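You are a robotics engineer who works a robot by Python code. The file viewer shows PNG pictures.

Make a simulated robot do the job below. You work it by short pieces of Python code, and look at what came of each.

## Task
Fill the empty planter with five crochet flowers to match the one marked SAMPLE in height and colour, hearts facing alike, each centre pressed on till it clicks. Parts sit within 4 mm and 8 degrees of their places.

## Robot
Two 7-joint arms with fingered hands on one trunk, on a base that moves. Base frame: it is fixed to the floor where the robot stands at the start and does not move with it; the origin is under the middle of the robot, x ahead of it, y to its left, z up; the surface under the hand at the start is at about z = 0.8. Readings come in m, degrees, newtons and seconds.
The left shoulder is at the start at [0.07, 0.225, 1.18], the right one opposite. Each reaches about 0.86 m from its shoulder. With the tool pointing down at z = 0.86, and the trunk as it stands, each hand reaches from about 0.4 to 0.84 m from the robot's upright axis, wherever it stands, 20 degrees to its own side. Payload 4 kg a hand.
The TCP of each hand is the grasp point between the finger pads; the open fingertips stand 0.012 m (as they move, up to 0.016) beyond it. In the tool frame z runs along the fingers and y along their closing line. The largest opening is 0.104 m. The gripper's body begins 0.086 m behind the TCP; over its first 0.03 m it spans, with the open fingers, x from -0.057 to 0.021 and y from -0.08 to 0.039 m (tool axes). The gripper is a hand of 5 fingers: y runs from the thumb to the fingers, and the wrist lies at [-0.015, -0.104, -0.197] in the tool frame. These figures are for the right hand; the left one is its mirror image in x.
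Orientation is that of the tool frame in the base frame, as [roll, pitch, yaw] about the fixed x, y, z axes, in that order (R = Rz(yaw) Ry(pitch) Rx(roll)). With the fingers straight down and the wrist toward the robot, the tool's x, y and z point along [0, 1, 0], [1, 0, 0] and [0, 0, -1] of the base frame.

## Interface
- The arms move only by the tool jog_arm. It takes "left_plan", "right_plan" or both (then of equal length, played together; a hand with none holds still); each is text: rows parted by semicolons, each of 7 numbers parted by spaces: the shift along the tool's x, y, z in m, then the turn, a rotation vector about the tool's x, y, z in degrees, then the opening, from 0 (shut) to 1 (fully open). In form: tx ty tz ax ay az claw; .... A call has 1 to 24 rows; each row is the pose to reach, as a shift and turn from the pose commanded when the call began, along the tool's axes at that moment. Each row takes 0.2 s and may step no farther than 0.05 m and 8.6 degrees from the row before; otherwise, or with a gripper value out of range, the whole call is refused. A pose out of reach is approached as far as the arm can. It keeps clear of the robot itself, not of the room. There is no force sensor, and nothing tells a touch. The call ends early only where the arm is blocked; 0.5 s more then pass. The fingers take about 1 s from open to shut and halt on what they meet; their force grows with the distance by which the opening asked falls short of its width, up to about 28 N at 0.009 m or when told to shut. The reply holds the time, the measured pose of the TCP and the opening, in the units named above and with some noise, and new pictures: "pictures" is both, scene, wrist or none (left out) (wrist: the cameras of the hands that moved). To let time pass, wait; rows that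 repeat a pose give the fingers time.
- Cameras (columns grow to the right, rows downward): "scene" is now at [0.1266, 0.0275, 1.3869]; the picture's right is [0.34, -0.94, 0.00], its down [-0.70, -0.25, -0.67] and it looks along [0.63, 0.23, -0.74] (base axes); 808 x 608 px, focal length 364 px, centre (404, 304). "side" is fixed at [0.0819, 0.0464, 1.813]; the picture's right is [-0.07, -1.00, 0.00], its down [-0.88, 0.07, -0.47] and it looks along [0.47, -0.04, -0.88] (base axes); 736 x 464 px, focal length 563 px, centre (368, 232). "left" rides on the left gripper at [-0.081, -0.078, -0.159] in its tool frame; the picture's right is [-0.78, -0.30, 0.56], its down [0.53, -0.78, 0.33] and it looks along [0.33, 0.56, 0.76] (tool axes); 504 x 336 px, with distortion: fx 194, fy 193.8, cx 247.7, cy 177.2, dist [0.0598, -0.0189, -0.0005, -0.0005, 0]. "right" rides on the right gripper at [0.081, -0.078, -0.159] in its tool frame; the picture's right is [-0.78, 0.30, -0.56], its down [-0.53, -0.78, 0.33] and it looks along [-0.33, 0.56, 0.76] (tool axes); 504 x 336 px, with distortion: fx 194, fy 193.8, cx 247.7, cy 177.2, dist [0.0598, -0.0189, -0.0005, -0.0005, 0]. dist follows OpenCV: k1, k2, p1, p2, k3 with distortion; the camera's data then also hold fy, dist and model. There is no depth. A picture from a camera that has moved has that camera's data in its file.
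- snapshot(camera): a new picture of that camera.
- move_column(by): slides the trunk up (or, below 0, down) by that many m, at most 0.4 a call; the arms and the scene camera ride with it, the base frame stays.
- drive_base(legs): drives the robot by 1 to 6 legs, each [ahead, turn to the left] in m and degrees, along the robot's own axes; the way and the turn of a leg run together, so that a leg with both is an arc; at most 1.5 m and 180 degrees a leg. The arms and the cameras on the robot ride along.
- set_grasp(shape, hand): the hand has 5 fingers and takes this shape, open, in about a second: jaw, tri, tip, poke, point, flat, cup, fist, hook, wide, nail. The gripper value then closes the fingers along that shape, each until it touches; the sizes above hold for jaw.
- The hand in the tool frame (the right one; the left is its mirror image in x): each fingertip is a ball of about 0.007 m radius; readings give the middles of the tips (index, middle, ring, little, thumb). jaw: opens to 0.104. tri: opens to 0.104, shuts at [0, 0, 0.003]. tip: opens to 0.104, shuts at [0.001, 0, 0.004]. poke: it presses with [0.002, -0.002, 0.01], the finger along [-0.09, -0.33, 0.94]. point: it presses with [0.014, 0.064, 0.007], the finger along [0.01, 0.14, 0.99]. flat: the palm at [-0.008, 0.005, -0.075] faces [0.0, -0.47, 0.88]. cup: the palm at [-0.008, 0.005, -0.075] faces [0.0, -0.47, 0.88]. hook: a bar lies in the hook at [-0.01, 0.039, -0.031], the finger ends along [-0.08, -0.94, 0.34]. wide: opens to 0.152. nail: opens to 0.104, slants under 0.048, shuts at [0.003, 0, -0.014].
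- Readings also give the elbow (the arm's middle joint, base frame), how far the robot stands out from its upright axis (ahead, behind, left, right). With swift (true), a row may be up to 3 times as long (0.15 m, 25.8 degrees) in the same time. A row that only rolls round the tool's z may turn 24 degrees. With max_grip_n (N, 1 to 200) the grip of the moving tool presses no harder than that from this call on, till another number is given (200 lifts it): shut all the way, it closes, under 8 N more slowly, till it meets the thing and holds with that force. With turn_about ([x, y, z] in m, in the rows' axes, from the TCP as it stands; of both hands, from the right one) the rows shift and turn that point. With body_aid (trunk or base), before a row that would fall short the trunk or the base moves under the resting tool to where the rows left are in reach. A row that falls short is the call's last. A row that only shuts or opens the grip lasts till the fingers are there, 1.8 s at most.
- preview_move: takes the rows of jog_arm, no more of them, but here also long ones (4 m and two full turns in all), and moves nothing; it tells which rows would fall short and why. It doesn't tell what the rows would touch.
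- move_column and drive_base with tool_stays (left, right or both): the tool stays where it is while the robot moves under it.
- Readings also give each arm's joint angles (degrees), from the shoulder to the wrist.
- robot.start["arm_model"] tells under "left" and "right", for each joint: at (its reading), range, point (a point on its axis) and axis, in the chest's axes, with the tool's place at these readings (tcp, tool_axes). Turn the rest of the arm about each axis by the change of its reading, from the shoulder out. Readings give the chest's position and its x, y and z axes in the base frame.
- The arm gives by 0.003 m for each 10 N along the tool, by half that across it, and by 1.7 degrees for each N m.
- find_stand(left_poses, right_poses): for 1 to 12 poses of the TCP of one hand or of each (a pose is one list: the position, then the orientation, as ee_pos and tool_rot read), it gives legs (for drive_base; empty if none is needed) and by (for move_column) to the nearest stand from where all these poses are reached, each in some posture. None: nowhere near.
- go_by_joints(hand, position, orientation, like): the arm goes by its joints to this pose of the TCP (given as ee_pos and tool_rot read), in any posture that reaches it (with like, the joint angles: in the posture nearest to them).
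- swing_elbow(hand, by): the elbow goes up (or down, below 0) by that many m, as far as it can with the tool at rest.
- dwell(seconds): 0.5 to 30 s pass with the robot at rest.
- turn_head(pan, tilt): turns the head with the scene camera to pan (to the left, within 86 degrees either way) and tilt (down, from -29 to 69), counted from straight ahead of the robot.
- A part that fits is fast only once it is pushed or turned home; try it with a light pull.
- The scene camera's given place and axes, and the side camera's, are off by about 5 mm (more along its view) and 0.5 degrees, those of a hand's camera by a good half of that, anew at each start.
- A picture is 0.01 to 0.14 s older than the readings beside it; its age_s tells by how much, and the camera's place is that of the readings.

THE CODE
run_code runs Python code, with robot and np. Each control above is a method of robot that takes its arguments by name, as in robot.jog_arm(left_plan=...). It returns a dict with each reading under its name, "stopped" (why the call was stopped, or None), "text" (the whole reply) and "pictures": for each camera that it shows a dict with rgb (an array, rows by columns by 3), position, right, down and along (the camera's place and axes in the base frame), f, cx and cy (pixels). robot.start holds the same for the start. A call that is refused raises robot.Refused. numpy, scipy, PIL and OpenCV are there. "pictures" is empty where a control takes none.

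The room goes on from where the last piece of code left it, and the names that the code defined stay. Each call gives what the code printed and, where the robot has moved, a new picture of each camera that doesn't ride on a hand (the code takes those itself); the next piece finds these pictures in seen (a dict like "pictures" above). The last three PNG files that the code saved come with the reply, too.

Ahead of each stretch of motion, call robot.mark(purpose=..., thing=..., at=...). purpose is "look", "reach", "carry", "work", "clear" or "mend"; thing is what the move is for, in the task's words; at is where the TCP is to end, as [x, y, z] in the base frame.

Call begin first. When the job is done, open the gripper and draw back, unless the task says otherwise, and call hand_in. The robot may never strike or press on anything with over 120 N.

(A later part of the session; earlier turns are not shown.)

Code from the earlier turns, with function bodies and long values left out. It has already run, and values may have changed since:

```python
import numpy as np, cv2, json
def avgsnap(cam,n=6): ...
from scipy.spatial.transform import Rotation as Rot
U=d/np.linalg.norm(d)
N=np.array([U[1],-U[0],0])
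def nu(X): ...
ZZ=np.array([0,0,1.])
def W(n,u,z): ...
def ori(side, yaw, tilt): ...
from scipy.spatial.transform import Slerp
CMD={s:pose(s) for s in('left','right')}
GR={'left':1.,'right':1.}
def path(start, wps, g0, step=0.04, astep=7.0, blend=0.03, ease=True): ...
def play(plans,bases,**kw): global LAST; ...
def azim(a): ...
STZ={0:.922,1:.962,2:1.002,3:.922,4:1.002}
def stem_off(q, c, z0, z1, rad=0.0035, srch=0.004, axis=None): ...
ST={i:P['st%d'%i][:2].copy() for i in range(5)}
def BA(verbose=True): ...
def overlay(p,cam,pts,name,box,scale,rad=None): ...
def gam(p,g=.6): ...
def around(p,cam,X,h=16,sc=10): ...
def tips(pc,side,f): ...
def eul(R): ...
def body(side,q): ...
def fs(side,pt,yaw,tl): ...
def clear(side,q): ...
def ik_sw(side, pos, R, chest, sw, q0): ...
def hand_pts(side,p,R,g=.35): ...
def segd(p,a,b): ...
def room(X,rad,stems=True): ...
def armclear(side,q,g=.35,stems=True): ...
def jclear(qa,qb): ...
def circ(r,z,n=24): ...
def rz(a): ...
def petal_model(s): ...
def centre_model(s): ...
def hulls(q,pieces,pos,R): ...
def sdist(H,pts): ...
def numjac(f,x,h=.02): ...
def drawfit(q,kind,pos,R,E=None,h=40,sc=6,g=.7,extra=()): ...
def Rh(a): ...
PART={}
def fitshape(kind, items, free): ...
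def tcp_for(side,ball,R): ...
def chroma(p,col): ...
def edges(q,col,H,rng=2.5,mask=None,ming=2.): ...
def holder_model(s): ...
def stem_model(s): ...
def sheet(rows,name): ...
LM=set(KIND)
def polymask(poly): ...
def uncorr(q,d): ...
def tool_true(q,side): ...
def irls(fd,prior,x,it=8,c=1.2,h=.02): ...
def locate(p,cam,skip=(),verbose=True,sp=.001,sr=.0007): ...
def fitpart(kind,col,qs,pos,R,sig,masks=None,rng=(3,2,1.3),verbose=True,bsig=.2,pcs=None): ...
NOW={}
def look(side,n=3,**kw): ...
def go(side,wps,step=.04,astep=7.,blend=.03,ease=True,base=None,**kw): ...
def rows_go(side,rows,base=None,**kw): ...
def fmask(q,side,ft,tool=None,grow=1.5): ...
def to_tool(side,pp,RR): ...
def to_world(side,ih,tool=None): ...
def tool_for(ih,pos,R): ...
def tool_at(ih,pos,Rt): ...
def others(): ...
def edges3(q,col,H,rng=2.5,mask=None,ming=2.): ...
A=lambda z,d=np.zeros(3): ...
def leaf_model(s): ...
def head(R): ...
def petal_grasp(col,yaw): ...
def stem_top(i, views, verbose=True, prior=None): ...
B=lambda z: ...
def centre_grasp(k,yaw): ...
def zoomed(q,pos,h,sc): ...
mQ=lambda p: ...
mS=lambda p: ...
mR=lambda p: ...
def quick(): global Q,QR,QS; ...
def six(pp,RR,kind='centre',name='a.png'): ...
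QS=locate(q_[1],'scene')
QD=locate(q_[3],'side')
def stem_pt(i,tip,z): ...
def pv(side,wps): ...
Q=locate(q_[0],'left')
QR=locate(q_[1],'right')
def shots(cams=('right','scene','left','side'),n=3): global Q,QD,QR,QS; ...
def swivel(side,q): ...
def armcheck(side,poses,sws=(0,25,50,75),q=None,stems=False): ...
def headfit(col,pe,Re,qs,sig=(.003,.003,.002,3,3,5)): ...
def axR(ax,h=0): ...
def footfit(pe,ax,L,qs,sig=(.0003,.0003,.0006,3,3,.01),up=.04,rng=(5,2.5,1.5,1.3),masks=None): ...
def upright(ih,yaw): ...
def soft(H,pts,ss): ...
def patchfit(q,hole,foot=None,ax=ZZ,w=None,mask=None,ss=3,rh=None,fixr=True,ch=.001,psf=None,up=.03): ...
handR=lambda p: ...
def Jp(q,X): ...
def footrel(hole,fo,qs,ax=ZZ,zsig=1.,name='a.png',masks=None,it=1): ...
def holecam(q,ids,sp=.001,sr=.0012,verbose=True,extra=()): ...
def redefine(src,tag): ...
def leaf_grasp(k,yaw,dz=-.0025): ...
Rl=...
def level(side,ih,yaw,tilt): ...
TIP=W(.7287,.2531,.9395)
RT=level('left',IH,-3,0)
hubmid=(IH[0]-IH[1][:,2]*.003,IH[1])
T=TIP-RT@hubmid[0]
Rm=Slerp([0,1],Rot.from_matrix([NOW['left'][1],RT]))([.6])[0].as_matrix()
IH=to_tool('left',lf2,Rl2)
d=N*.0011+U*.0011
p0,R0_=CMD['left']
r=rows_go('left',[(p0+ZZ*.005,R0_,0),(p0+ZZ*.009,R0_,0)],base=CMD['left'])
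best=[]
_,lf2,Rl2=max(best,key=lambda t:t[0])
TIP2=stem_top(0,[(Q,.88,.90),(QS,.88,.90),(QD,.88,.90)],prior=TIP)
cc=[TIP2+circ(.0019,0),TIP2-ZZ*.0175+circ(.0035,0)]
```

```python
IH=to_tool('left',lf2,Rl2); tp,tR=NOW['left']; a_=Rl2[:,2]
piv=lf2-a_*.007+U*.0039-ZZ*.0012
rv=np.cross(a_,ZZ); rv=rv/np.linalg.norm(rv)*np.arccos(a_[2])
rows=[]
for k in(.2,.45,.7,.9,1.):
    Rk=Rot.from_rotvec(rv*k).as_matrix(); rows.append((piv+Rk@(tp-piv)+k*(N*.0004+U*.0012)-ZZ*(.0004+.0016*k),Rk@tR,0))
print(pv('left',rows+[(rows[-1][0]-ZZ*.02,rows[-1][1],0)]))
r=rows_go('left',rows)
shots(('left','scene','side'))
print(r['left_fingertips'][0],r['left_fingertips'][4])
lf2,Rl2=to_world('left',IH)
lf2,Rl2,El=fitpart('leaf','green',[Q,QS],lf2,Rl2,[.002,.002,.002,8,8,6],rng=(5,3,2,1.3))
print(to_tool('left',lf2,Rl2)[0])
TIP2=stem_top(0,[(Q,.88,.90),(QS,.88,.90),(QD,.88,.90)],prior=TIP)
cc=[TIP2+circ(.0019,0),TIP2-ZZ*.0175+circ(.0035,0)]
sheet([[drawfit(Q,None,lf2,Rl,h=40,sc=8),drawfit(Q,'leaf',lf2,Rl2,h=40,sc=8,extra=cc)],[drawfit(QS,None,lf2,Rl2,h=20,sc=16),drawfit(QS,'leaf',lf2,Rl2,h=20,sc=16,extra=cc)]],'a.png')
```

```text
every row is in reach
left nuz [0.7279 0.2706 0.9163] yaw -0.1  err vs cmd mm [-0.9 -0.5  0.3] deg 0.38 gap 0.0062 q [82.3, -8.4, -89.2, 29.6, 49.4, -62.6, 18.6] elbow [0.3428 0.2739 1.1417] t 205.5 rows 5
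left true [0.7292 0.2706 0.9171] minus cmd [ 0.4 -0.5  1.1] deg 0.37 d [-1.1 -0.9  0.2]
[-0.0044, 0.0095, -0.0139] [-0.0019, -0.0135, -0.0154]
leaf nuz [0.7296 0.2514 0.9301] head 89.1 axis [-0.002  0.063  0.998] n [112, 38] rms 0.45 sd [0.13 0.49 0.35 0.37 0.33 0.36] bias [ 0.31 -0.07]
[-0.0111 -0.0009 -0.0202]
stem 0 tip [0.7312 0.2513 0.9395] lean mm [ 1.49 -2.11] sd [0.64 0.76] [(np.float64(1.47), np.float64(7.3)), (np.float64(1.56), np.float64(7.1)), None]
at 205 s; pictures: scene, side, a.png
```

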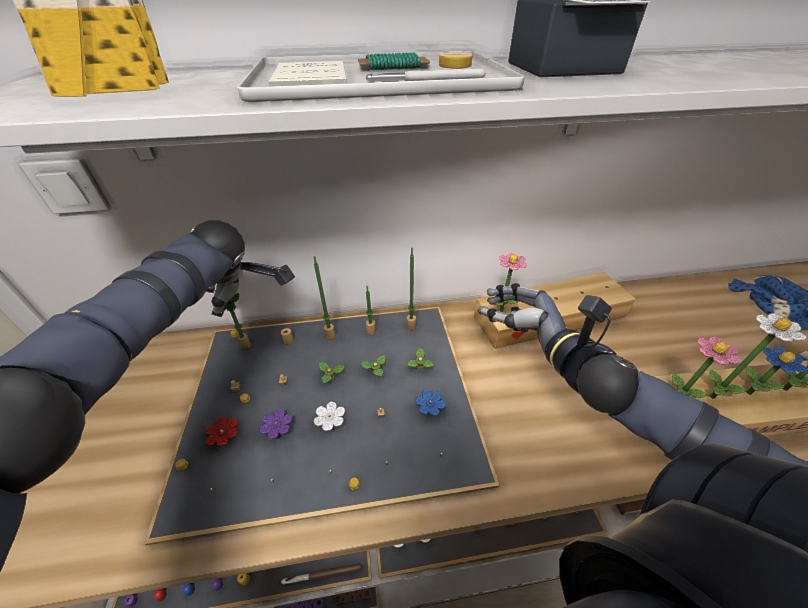

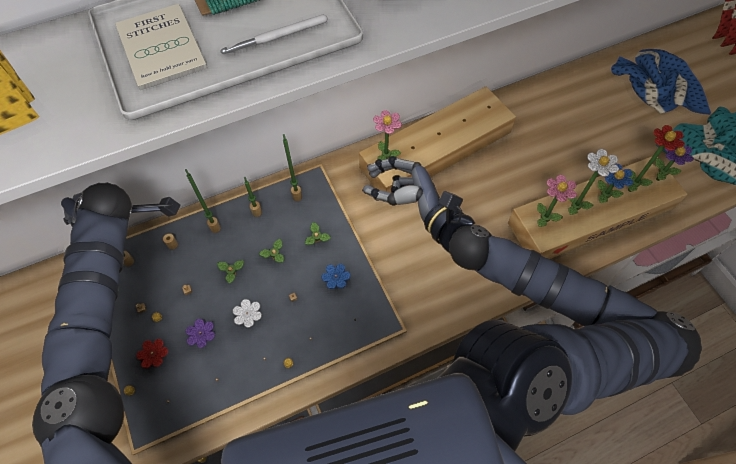

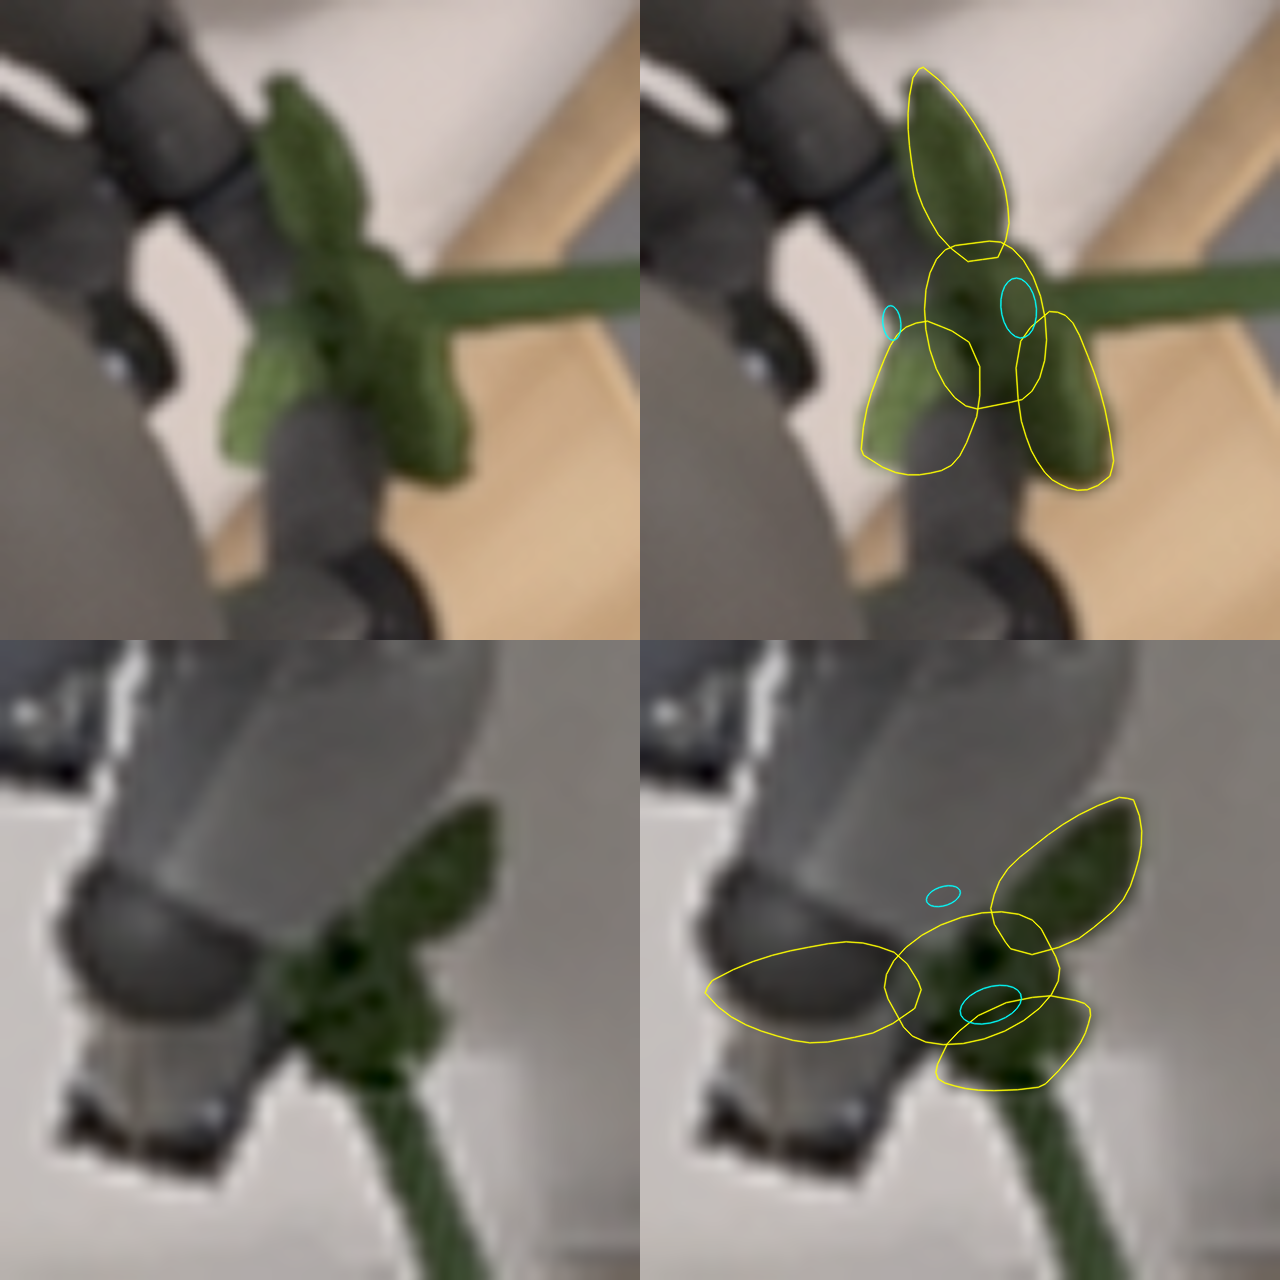

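```python
IH=to_tool('left',lf2,Rl2)
def stem_line(q,c,z0,z1,rad=.0035,seg=3):
    out=[]; zs=np.linspace(z0,z1,seg+1)
    for a,b in zip(zs,zs[1:]):
        o=stem_off(q,c,a,b,rad=rad,srch=.004)
        if o and abs(o[1]-2*rad)<.0017: out.append(((a+b)/2,o[0]))
    return out
def rel(i,kind,col,pos,R,views,zref,masks=None,depth=.007,piv=.822):
    # sideways offset of a part's hole from stem i, seen view by view
    c=np.r_[ST[i],0]; A_=[];b=[];b2=[]
    for j,(q,z0,z1) in enumerate(views):
        d=c-q['position']; d[2]=0; d/=np.linalg.norm(d); rt=np.cross(d,ZZ)
        p2,R2,E=fitpart(kind,col,[q],pos,R,[.001,.001,.0003,1,1,2],masks=[masks[j]] if masks else None,rng=(2,1.3),verbose=False)
        X=p2-R[:,2]*depth; v=X-q['position']; X=q['position']+v*((c-q['position'])@d)/(v@d); lp=(X-c)@rt
        L=stem_line(q,c,z0,z1)
        if not L: print(q['cam'],'no stem'); continue
        zz,oo=np.array(L).T; k=(zz-piv)/(zref-piv); ls=oo.mean()+(zref-zz.mean())*(oo.mean()/(zz.mean()-piv))*.8
        sg=.1*np.linalg.norm(pos-q['position'])/q['f']+.00008
        print(q['cam'],'az %.0f'%(np.degrees(np.arctan2(d@U,d@N))),'part %.2f stem %.2f'%(lp*1000,ls*1000),(oo*1000).round(2),'n',len(E[0]))
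        A_.append(np.array([rt@N,rt@U])/sg); b.append((lp-ls)/sg); b2.append(ls/sg)
    A_=np.array(A_+[[1/.002,0],[0,1/.002]]); x=np.linalg.lstsq(A_,np.r_[b,0,0],rcond=None)[0]; s=np.linalg.lstsq(A_,np.r_[b2,0,0],rcond=None)[0]
    print('part - stem mm',(x*1000).round(2),'stem lean',(s*1000).round(2),'sd',(np.sqrt(np.diag(np.linalg.inv(A_.T@A_)))*1000).round(2)); return x[0]*N+x[1]*U
p0,R0_=CMD['left']; d=N*.0007+U*.0024
r=rows_go('left',[(p0+ZZ*.003,R0_,0),(p0+ZZ*.004+d,R0_,0)],base=CMD['left'])
shots(('left','scene','side'),n=5)
lf2,Rl2=to_world('left',IH)
lf2,Rl2,El=fitpart('leaf','green',[Q,QS],lf2,Rl2,[.002,.002,.002,8,8,6],rng=(3,2,1.3))
print(to_tool('left',lf2,Rl2)[0])
off=rel(0,'leaf','green',lf2,Rl2,[(Q,.885,.915),(QS,.88,.908)],.922)
TIP2=stem_top(0,[(Q,.885,.91),(QS,.88,.905)],prior=TIP)
cc=[TIP2+circ(.0019,0),TIP2-ZZ*.0175+circ(.0035,0)]
sheet([[drawfit(Q,None,lf2,Rl,h=40,sc=8,g=.5),drawfit(Q,'leaf',lf2,Rl2,h=40,sc=8,extra=cc,E=El[0])],[drawfit(QS,None,lf2,Rl2,h=20,sc=16,g=.5),drawfit(QS,'leaf',lf2,Rl2,h=20,sc=16,extra=cc,E=El[1])]],'a.png')
```

```text
left nuz [0.7275 0.273  0.9194] yaw -0.1  err vs cmd mm [-2.  -0.5 -0.6] deg 0.41 gap 0.0059 q [82.5, -8.1, -89.0, 29.9, 49.5, -62.9, 18.3] elbow [0.3451 0.2757 1.1416] t 206.1 rows 2
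left true [0.7291 0.2732 0.9192] minus cmd [-0.3 -0.3 -0.8] deg 0.40 d [-0.5 -1.1  1.1]
leaf nuz [0.7297 0.2532 0.93  ] head 90.3 axis [-0.02  -0.067  0.998] n [123, 44] rms 0.29 sd [0.11 0.4  0.3  0.37 0.34 0.29] bias [0.19 0.05]
[-0.013  -0.0005 -0.0187]
left az 61 part -0.00 stem -0.42 [-0.37 -0.34 -0.31] n 120
scene az 25 part 0.01 stem -0.14 [-0.11 -0.08 -0.13] n 42
part - stem mm [0.5  0.05] stem lean [-0.51 -0.07] sd [0.35 0.44]
stem 0 tip [0.7289 0.2532 0.9395] lean mm [-0.75 -0.18] sd [0.61 0.75] [(np.float64(-0.35), np.float64(7.3)), (np.float64(-0.13), np.float64(7.1))]
at 206 s; pictures: scene, side, a.png
```

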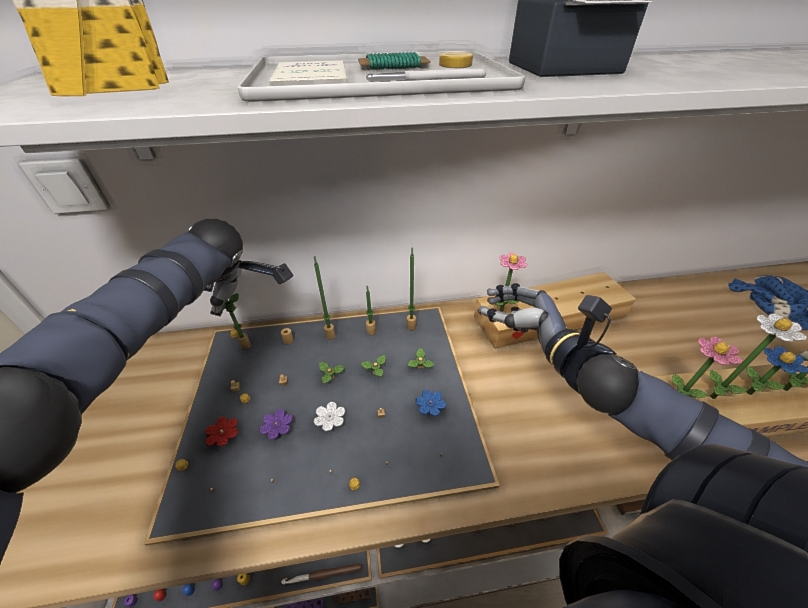

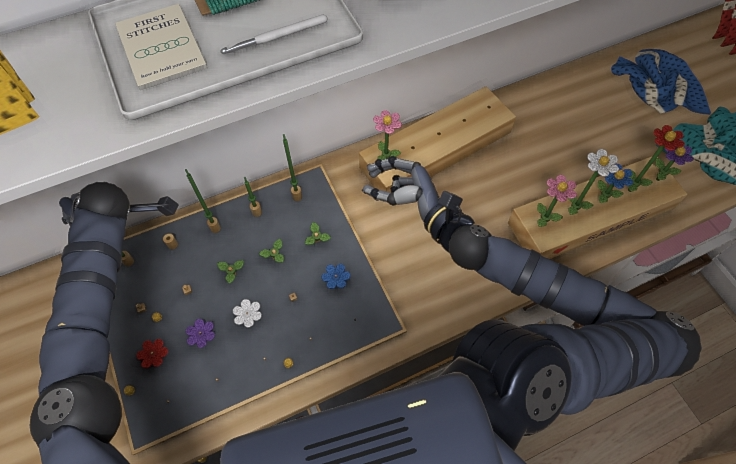

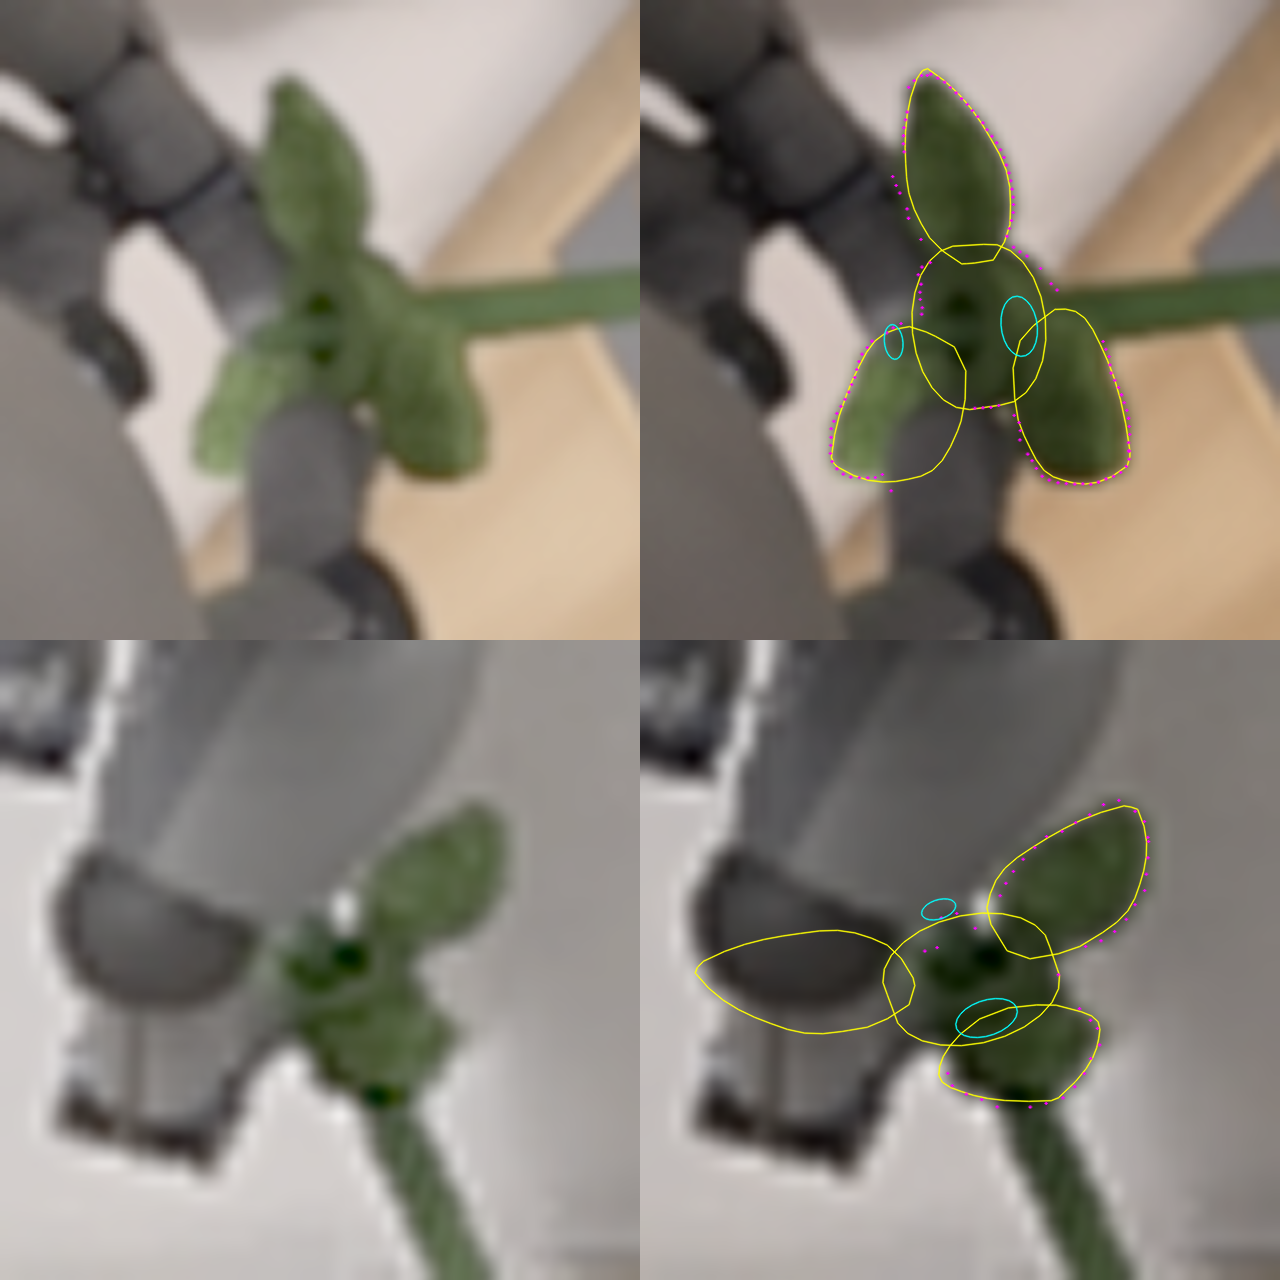

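```python
IH=to_tool('left',lf2,Rl2)
p0,R0_=CMD['left']; d=-N*.0004
robot.mark(purpose='carry',thing='leaf',at=(p0-ZZ*.02).tolist())
r=rows_go('left',[(p0+d-ZZ*z,R0_,0) for z in(0,.0017,.0034,.005)],base=CMD['left'])
shots(('left','scene'),n=4)
lf2,Rl2=to_world('left',IH)
lf2,Rl2,El=fitpart('leaf','green',[Q,QS],lf2,Rl2,[.002,.002,.002,8,8,6],rng=(5,3,2,1.3))
print(to_tool('left',lf2,Rl2)[0])
off=rel(0,'leaf','green',lf2,Rl2,[(Q,.885,.91),(QS,.88,.903)],.922)
sheet([[drawfit(Q,None,lf2,Rl,h=40,sc=8,g=.5),drawfit(QS,None,lf2,Rl2,h=20,sc=16,g=.5)]],'a.png')
```

```text
left nuz [0.729  0.2741 0.9143] yaw -0.0  err vs cmd mm [-0.1  0.6 -0.7] deg 0.27 gap 0.0059 q [82.1, -8.1, -89.1, 29.7, 49.1, -62.5, 18.5] elbow [0.3442 0.2753 1.1369] t 207.2 rows 4
left true [0.7287 0.2738 0.9145] minus cmd [-0.4  0.3 -0.6] deg 0.27 d [ 0.1  0.  -0.4]
leaf nuz [0.7293 0.2532 0.9254] head 91.3 axis [-0.015 -0.07   0.997] n [110, 37] rms 0.32 sd [0.12 0.45 0.33 0.38 0.34 0.32] bias [ 0.15 -0.02]
[-0.0133 -0.0005 -0.0191]
left az 60 part -0.43 stem -0.61 [-0.49 -0.45 -0.52] n 110
scene az 25 part -0.23 stem -0.24 [-0.23 -0.19 -0.11] n 37
part - stem mm [0.27 0.11] stem lean [-0.73 -0.05] sd [0.36 0.44]
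at 207 s; pictures: scene, side, a.png
```

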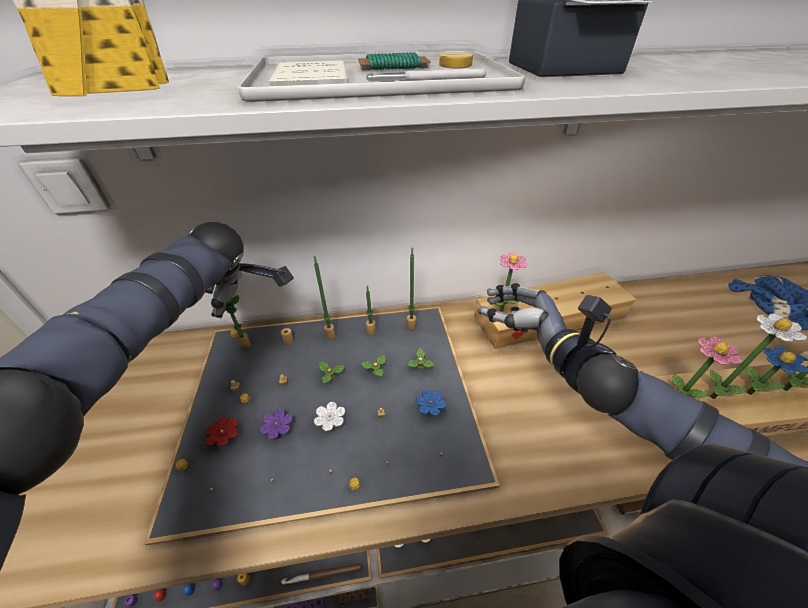

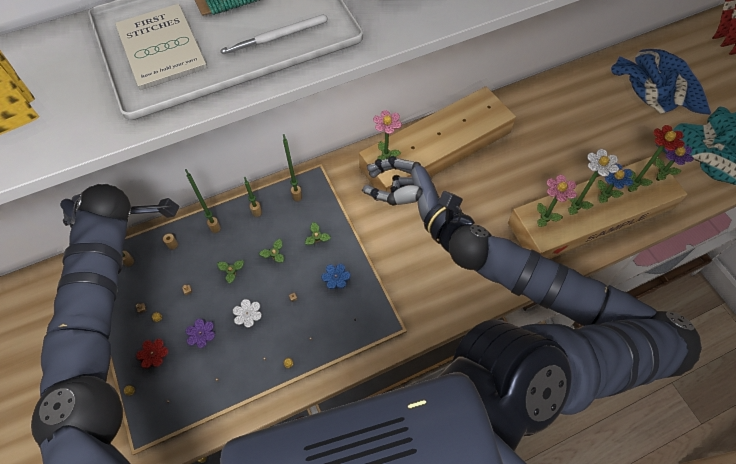

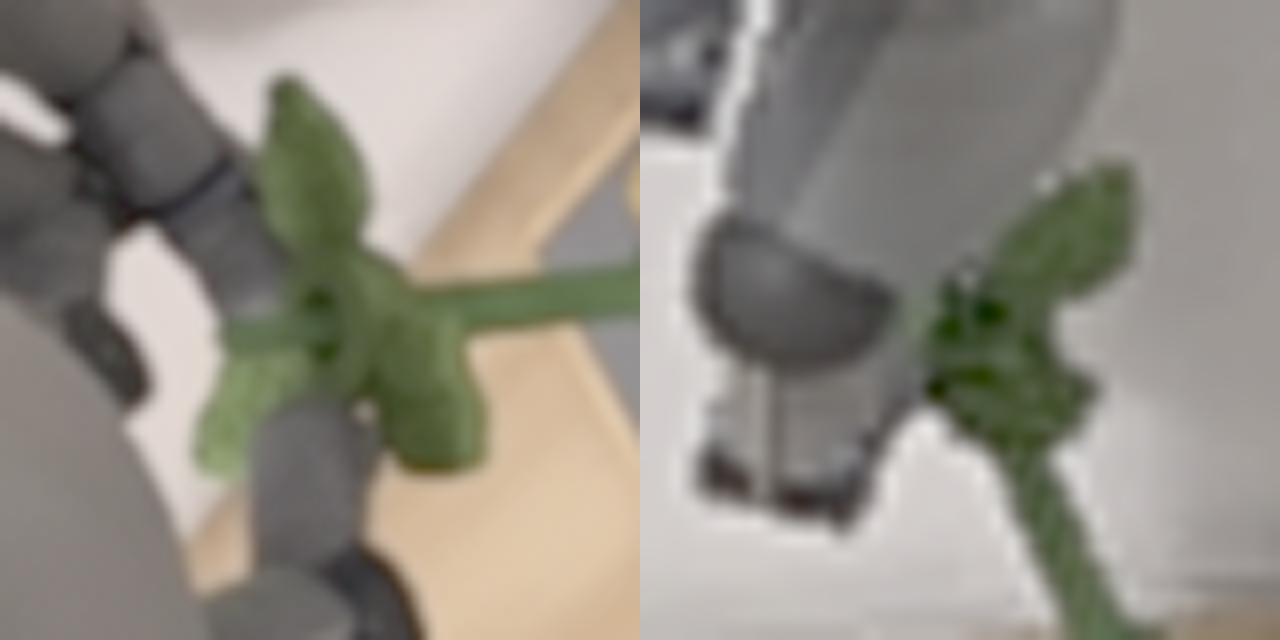

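```python
p0,R0_=CMD['left']
r=rows_go('left',[(p0-ZZ*.003,R0_,0),(p0-ZZ*.006,R0_,0)],base=CMD['left'])
robot.mark(purpose='clear',thing='leaf',at=(p0+ZZ*.04).tolist())
p0=p0-ZZ*.006
Gp,Rp=petal_grasp('purple',20)
r=rows_go('left',[(p0,R0_,.3)],base=CMD['left'])
q_=locate(avgsnap('left',2),'left',verbose=False); qs_=locate(avgsnap('scene',2),'scene',verbose=False)
X=np.r_[ST[0],.876]
lf0,Rl0,El=fitpart('leaf','green',[q_,qs_],X,Rh(91),[.001,.001,.003,4,4,15],rng=(5,3,2,1.3))
sheet([[drawfit(q_,'leaf',lf0,Rl0,h=70,sc=4),drawfit(qs_,'leaf',lf0,Rl0,h=35,sc=8)]],'a.png')
```

```text
left nuz [0.7289 0.2738 0.9091] yaw -0.1  err vs cmd mm [-0.2  0.3  0.1] deg 0.42 gap 0.0059 q [81.6, -8.6, -89.1, 28.7, 48.9, -61.8, 18.3] elbow [0.3437 0.2736 1.135 ] t 207.9 rows 2
left nuz [0.7288 0.2736 0.9091] yaw -0.1  err vs cmd mm [-0.3  0.1  0. ] deg 0.40 gap 0.031 q [81.6, -8.6, -89.1, 28.7, 48.9, -61.8, 18.3] elbow [0.3429 0.271  1.1356] t 209.4 rows 1
leaf nuz [0.7302 0.2542 0.8745] head 94.0 axis [-0.01  -0.007  1.   ] n [109, 58] rms 0.24 sd [0.11 0.32 0.33 0.43 0.44 0.3 ] bias [0.12 0.07]
at 209 s; pictures: scene, side, a.png
```

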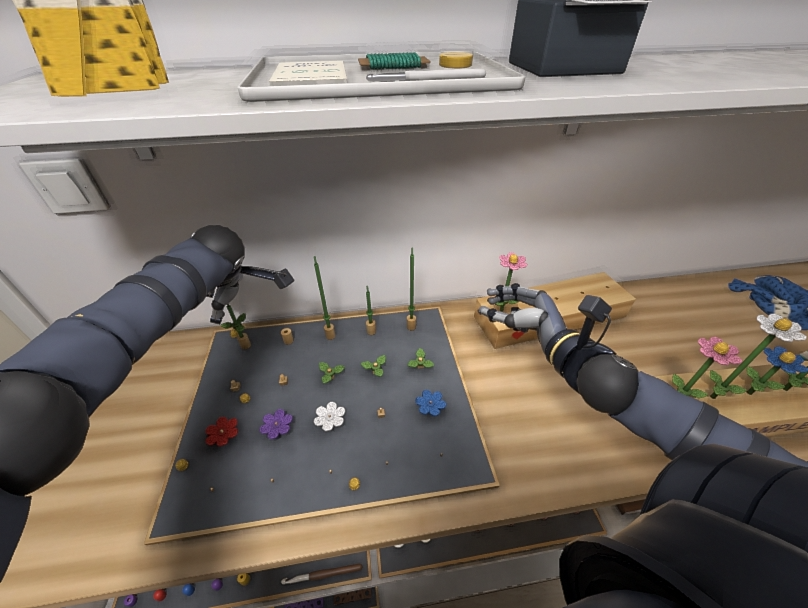

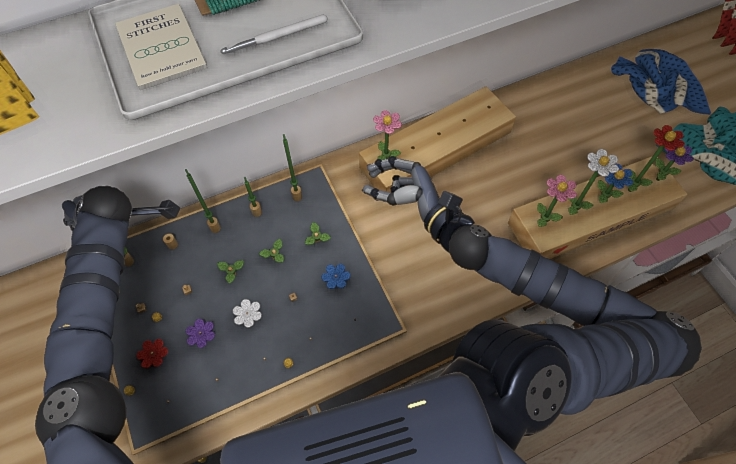

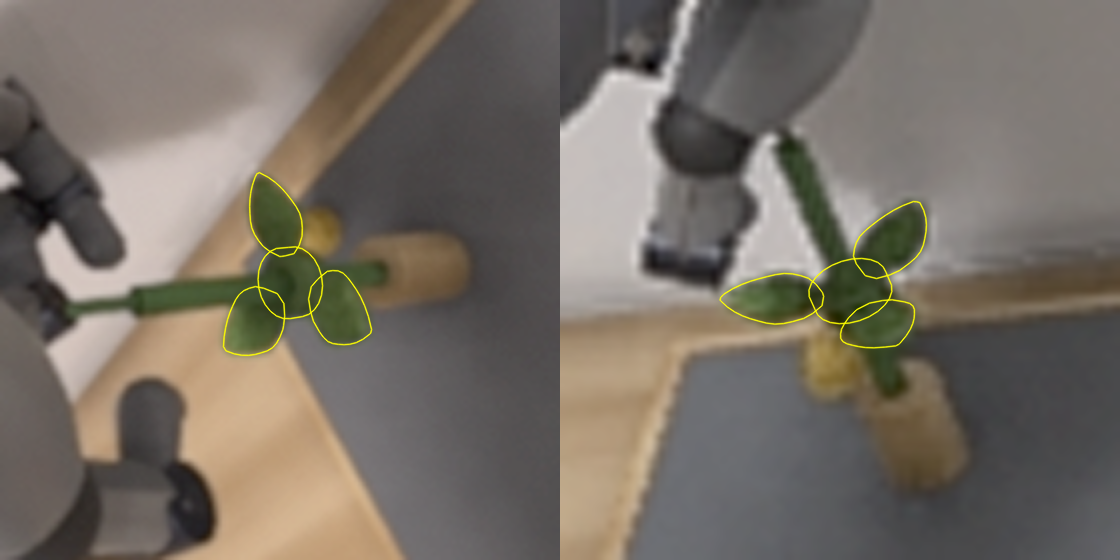

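```python
TIP=stem_top(0,[(q_,.895,.918),(q_,.925,.934),(qs_,.895,.915)],prior=TIP)
NOW['left']=tool_true(q_,'left'); p0,R0_=NOW['left']
robot.mark(purpose='reach',thing='purple petals',at=Gp.tolist())
wl=[(p0+ZZ*.045+U*.003,R0_,.3),(W(.66,.26,.95),ori('left',8,0),.5),(Gp+ZZ*.035,Rp,1.)]
r=go('left',wl,blend=.03)
r=robot.set_grasp(shape='tip',hand='left')
LM.discard('purple'); shots(('left','scene'))
pt_,Rt_,El=fitpart('petal','purple',[Q,QS],*PART['purple'],[.002,.002,.001,3,3,5],masks=[fmask(Q,'left',np.array(r['left_fingertips'])),None])
print(nu(PART['purple'][0]),head(PART['purple'][1]),nu(Gp))
sheet([[drawfit(Q,None,pt_,Rl,h=70,sc=4),drawfit(Q,'petal',pt_,Rt_,h=70,sc=4)]],'a.png')
```

```text
stem 0 tip [0.7296 0.2535 0.9395] lean mm [-0.05  0.07] sd [0.45 0.66] [(np.float64(-0.09), np.float64(7.5)), (np.float64(-0.02), np.float64(3.4)), (np.float64(-0.17), np.float64(7.2))]
left nuz [0.5167 0.1633 0.8612] yaw 19.8  err vs cmd mm [-1.7 -1.9 -1.9] deg 0.22 gap 0.0943 q [56.9, 32.8, -79.1, 111.0, 27.7, -63.1, 91.2] elbow [0.1933 0.466  1.0295] t 212.2 rows 12
left true [0.5171 0.1648 0.861 ] minus cmd [-1.3 -0.4 -2.2] deg 0.24 d [-1.3  0.2  0.7]
petal nuz [0.5194 0.1634 0.8259] head -9.5 axis [ 0.039 -0.029  0.999] n [108, 59] rms 0.25 sd [0.2  0.18 0.55 0.79 0.86 0.28] bias [-0.33 -0.27]
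[0.5191 0.1634 0.8258] -10.023741678946292 [0.5184 0.1652 0.8281]
at 214 s; pictures: scene, side, a.png
```

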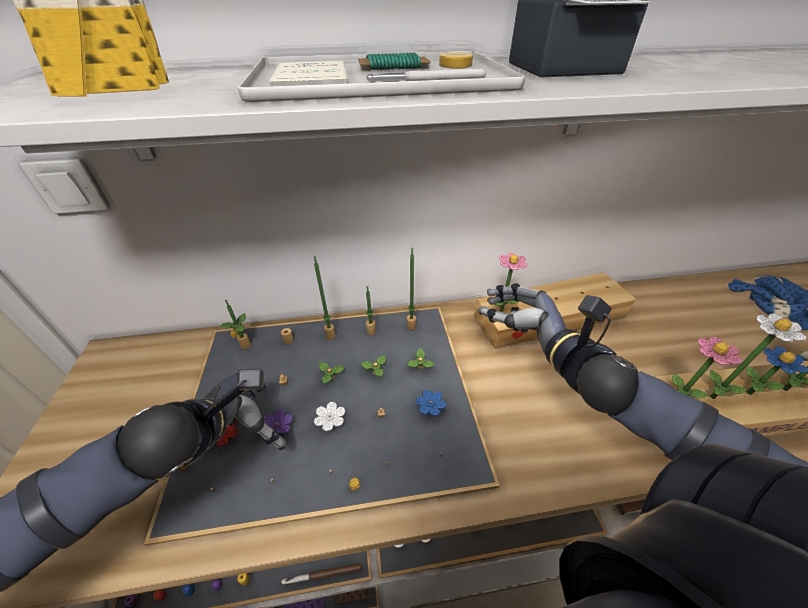

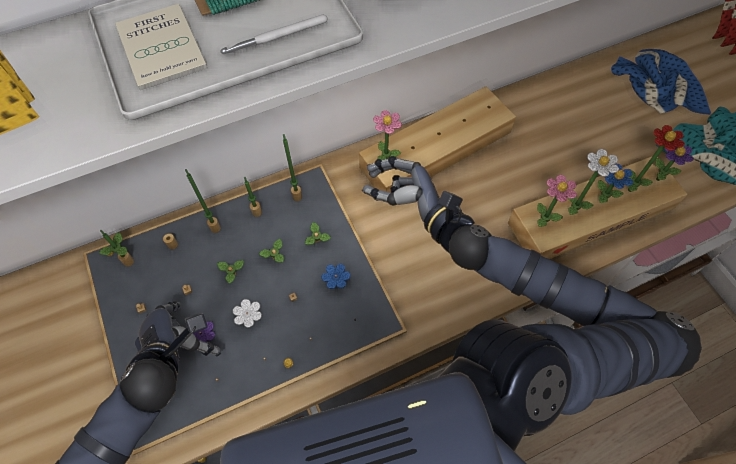

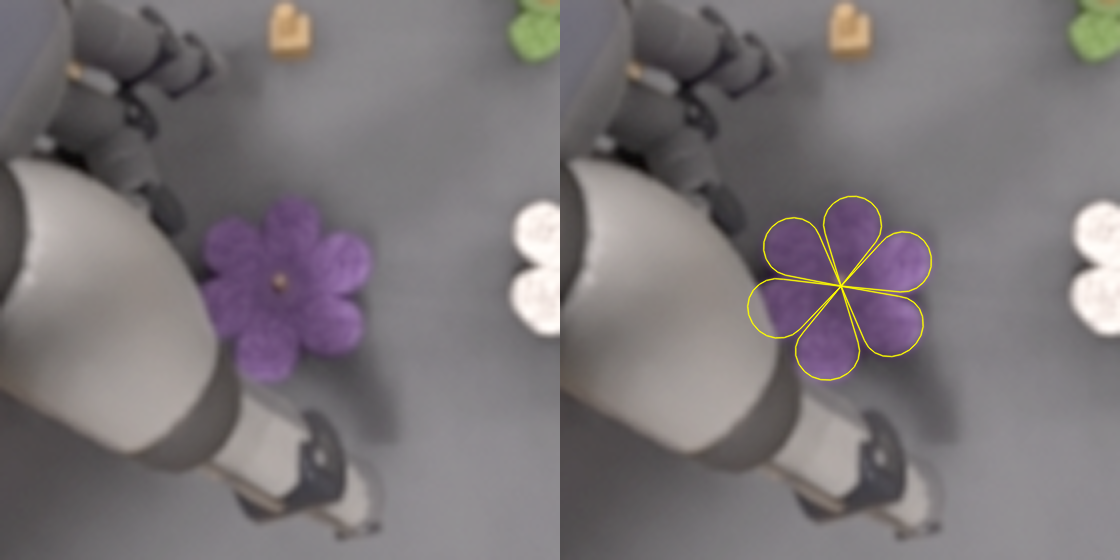

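```python
def pick(G,R,op,force,lift,thing,to,zs=(.022,.012,.005,0),ops=None,tol=.0006):
    robot.mark(purpose='reach',thing=thing,at=G.tolist())
    p0=NOW['left'][0]; h=p0[2]-G[2]
    rows=[(G+ZZ*z+(p0-G)*np.array([1,1,0])*(z/h)**2,R,(ops[j] if ops else op)) for j,z in enumerate(zs) if z<h-.003]
    r=rows_go('left',rows); shots(('left',)); e=G-NOW['left'][0]; print('off mm',(nu(e)*1000).round(2))
    if np.linalg.norm(e)>.004: print('NOT CLOSING'); return None
    rows=([(G,R,op)] if np.linalg.norm(e)>tol else [])
    Gc=G if rows else NOW['left'][0]; Rc_=R if rows else NOW['left'][1]
    r=rows_go('left',rows+[(Gc,Rc_,0)],max_grip_n=force); print(r['left_fingertips'][0],r['left_fingertips'][4])
    robot.mark(purpose='carry',thing=thing,at=list(map(float,to)))
    r=rows_go('left',[(Gc+ZZ*lift*k,Rc_,0) for k in(.1,.33,.66,1)],base=CMD['left']); return r
Gp,Rp=petal_grasp('purple',20.2)
r=pick(Gp,Rp,.6,5,.03,'purple petals',np.r_[ST[0],STZ[0]+.01],zs=(.026,.018,.011,.005,0),ops=(.8,.66,.6,.6,.6))
shots(('left','scene'))
pt_,Rt_,El=fitpart('petal','purple',[Q,QS],PART['purple'][0]+ZZ*.03,PART['purple'][1],[.002,.002,.002,6,6,5],masks=[fmask(Q,'left',np.array(r['left_fingertips'])),None],rng=(4,2,1.3))
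IH=to_tool('left',pt_,Rt_); print(IH[0])
sheet([[drawfit(Q,None,pt_,Rl,h=50,sc=6),drawfit(Q,'petal',pt_,Rt_,h=50,sc=6)]],'a.png')
```

```text
left nuz [0.5185 0.1661 0.8304] yaw 20.2  err vs cmd mm [0.1 0.9 2.2] deg 0.13 gap 0.0568 q [54.4, 32.1, -80.8, 107.5, 24.3, -59.6, 92.1] elbow [0.191  0.4596 1.0197] t 215.4 rows 5
left true [0.519  0.1664 0.829 ] minus cmd [0.6 1.2 0.8] deg 0.14 d [0.1 0.3 1.5]
off mm [-0.63 -1.18 -0.81]
left nuz [0.5196 0.1645 0.8294] yaw 20.2  err vs cmd mm [ 1.2 -0.7  1.2] deg 0.35 gap 0.0452 q [54.1, 32.2, -80.7, 107.5, 24.3, -59.3, 92.3] elbow [0.1865 0.4605 1.0179] t 217.1 rows 2
[-0.0001, 0.0288, 0.0047] [-0.0003, -0.032, 0.0032]
left nuz [0.5191 0.1654 0.8594] yaw 20.4  err vs cmd mm [0.7 0.2 1.2] deg 0.34 gap 0.0457 q [57.5, 32.8, -80.1, 110.5, 27.8, -62.5, 92.4] elbow [0.1947 0.4626 1.0318] t 218.3 rows 4
left true [0.5176 0.1647 0.8574] minus cmd [-0.8 -0.5 -0.8] deg 0.37 d [0.8 2.2 0.8]
petal nuz [0.5178 0.1622 0.8567] head -10.7 axis [ 0.009 -0.012  1.   ] n [90, 58] rms 0.26 sd [0.24 0.21 0.61 0.77 0.87 0.29] bias [-0.43 -0.22]
[-0.0019 -0.0007  0.0016]
at 218 s; pictures: scene, side, a.png
```

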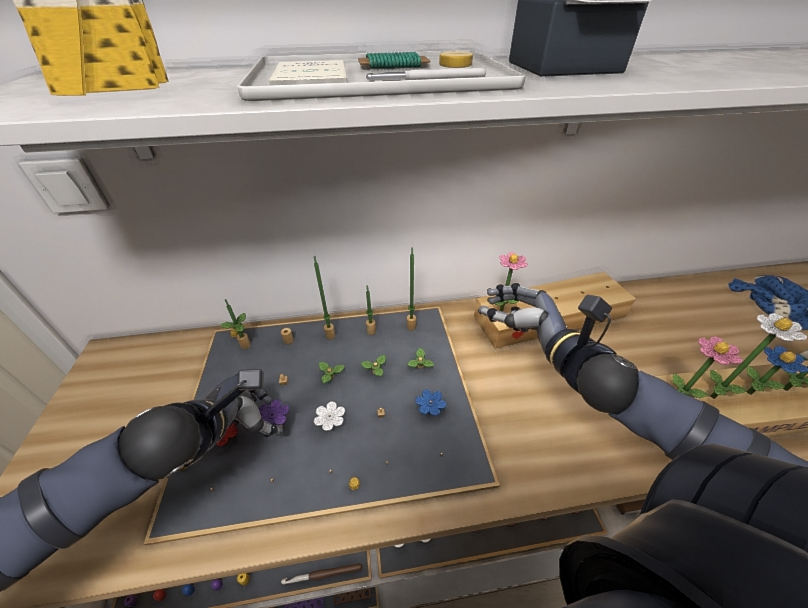

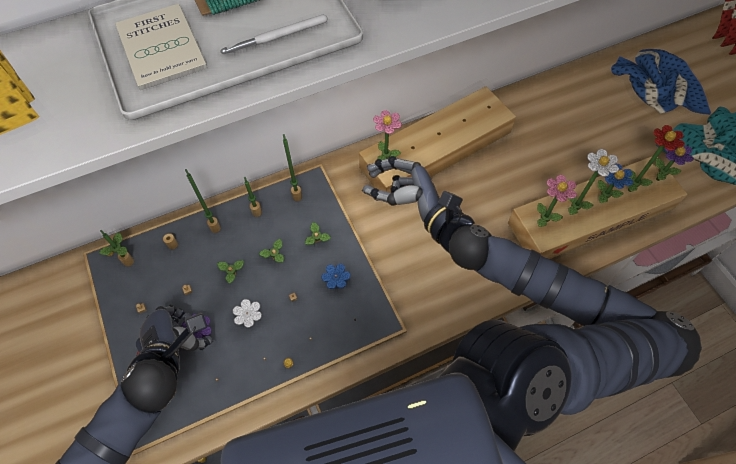

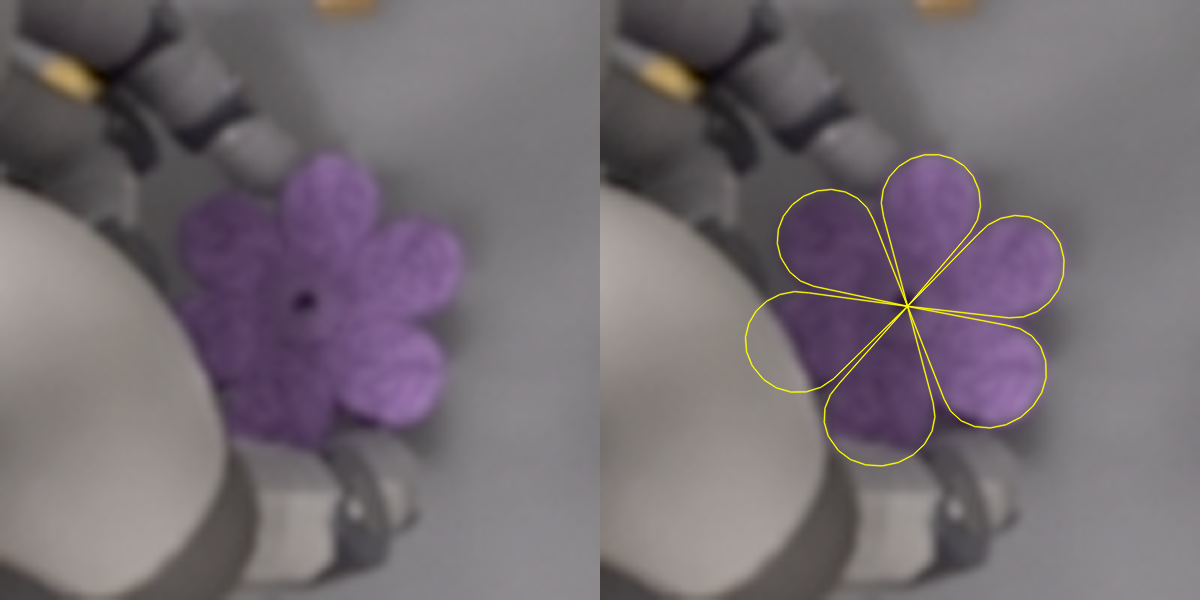

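```python
def both(wl,wr,**kw):
    pl={'left':path(NOW['left'],wl,GR['left'],.04,7.,.04),'right':path(NOW['right'],wr,GR['right'],.025,5.,.04)}
    r=play(pl,{'left':NOW['left'],'right':NOW['right']},**kw); NOW['left']=CMD['left']; NOW['right']=CMD['right']; return r
TIP=W(.7294,.2534,.9395)
RT=level('left',IH,34,25); T=TIP+ZZ*.0125-RT@IH[0]
wl=[(W(.62,.22,.94),RT,0),(W(.70,.25,.962),RT,0),(T,RT,0)]
WAIT=(W(.63,-.07,.97),ori('right',-24,78)); wr=[(WAIT[0],WAIT[1],.25)]
print(pv('left',wl),pv('right',wr))
r=both(wl,wr)
shots(n=4)
pt_,Rt_=to_world('left',IH)
pt_,Rt_,El=fitpart('petal','purple',[Q,QS,QR],pt_,Rt_,[.002,.002,.002,6,6,5],masks=[fmask(Q,'left',np.array(r['left_fingertips'])),None,None],rng=(4,2,1.3))
IH=to_tool('left',pt_,Rt_); print(IH[0])
off=rel(0,'petal','purple',pt_,Rt_,[(Q,.885,.9),(QS,.89,.912),(QR,.893,.92)],.9395,depth=.008)
cc=[TIP+circ(.0019,0),TIP-ZZ*.0175+circ(.0035,0)]
sheet([[drawfit(Q,'petal',pt_,Rt_,h=40,sc=6,extra=cc),drawfit(QS,'petal',pt_,Rt_,h=24,sc=10,extra=cc),drawfit(QR,'petal',pt_,Rt_,h=30,sc=8,extra=cc)],[drawfit(Q,None,pt_,Rt_,h=40,sc=6),drawfit(QS,None,pt_,Rt_,h=24,sc=10),drawfit(QR,None,pt_,Rt_,h=30,sc=8)]],'a.png')
```

```text
every row is in reach every row is in reach
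left nuz [0.729  0.2552 0.9537] yaw 33.8  err vs cmd mm [ 0.4 -0.6  1.1] deg 0.30 gap 0.0455 q [73.9, 13.1, -70.2, 60.4, 46.0, -56.8, 72.4] elbow [0.2983 0.3912 1.1012] t 220.6 rows 9
right nuz [ 0.6284 -0.068   0.9699] yaw -24.0  err vs cmd mm [-1.6  2.  -0.1] deg 0.17 gap 0.0248 q [-7.8, 52.2, -10.6, 123.2, -8.2, -27.8, 140.0] elbow [ 0.2507 -0.4402  0.9766] t 220.6 rows 9
right true [ 0.6296 -0.0699  0.9705] minus cmd [-0.4  0.1  0.5] deg 0.19 d [ 1.  -1.9 -0.1]
left true [0.7303 0.2551 0.954 ] minus cmd [ 1.7 -0.7  1.3] deg 0.32 d [ 0.3 -1.2  0.4]
petal nuz [0.7319 0.2533 0.9501] head 3.1 axis [-0.025  0.014  1.   ] n [87, 44, 33] rms 0.33 sd [0.12 0.13 0.24 0.59 0.62 0.28] bias [-0.05 -0.08 -0.06]
[-0.0004  0.0004  0.0046]
left az 36 part 1.38 stem -0.80 [-0.49] n 114
scene az 25 part 1.66 stem -0.24 [-0.19 -0.25 -0.08] n 46
right az 62 part 1.59 stem -0.68 [-0.53 -0.5  -0.54] n 34
part - stem mm [ 1.87 -1.3 ] stem lean [-0.82  0.2 ] sd [0.53 0.41]
at 221 s; pictures: scene, side, a.png
```

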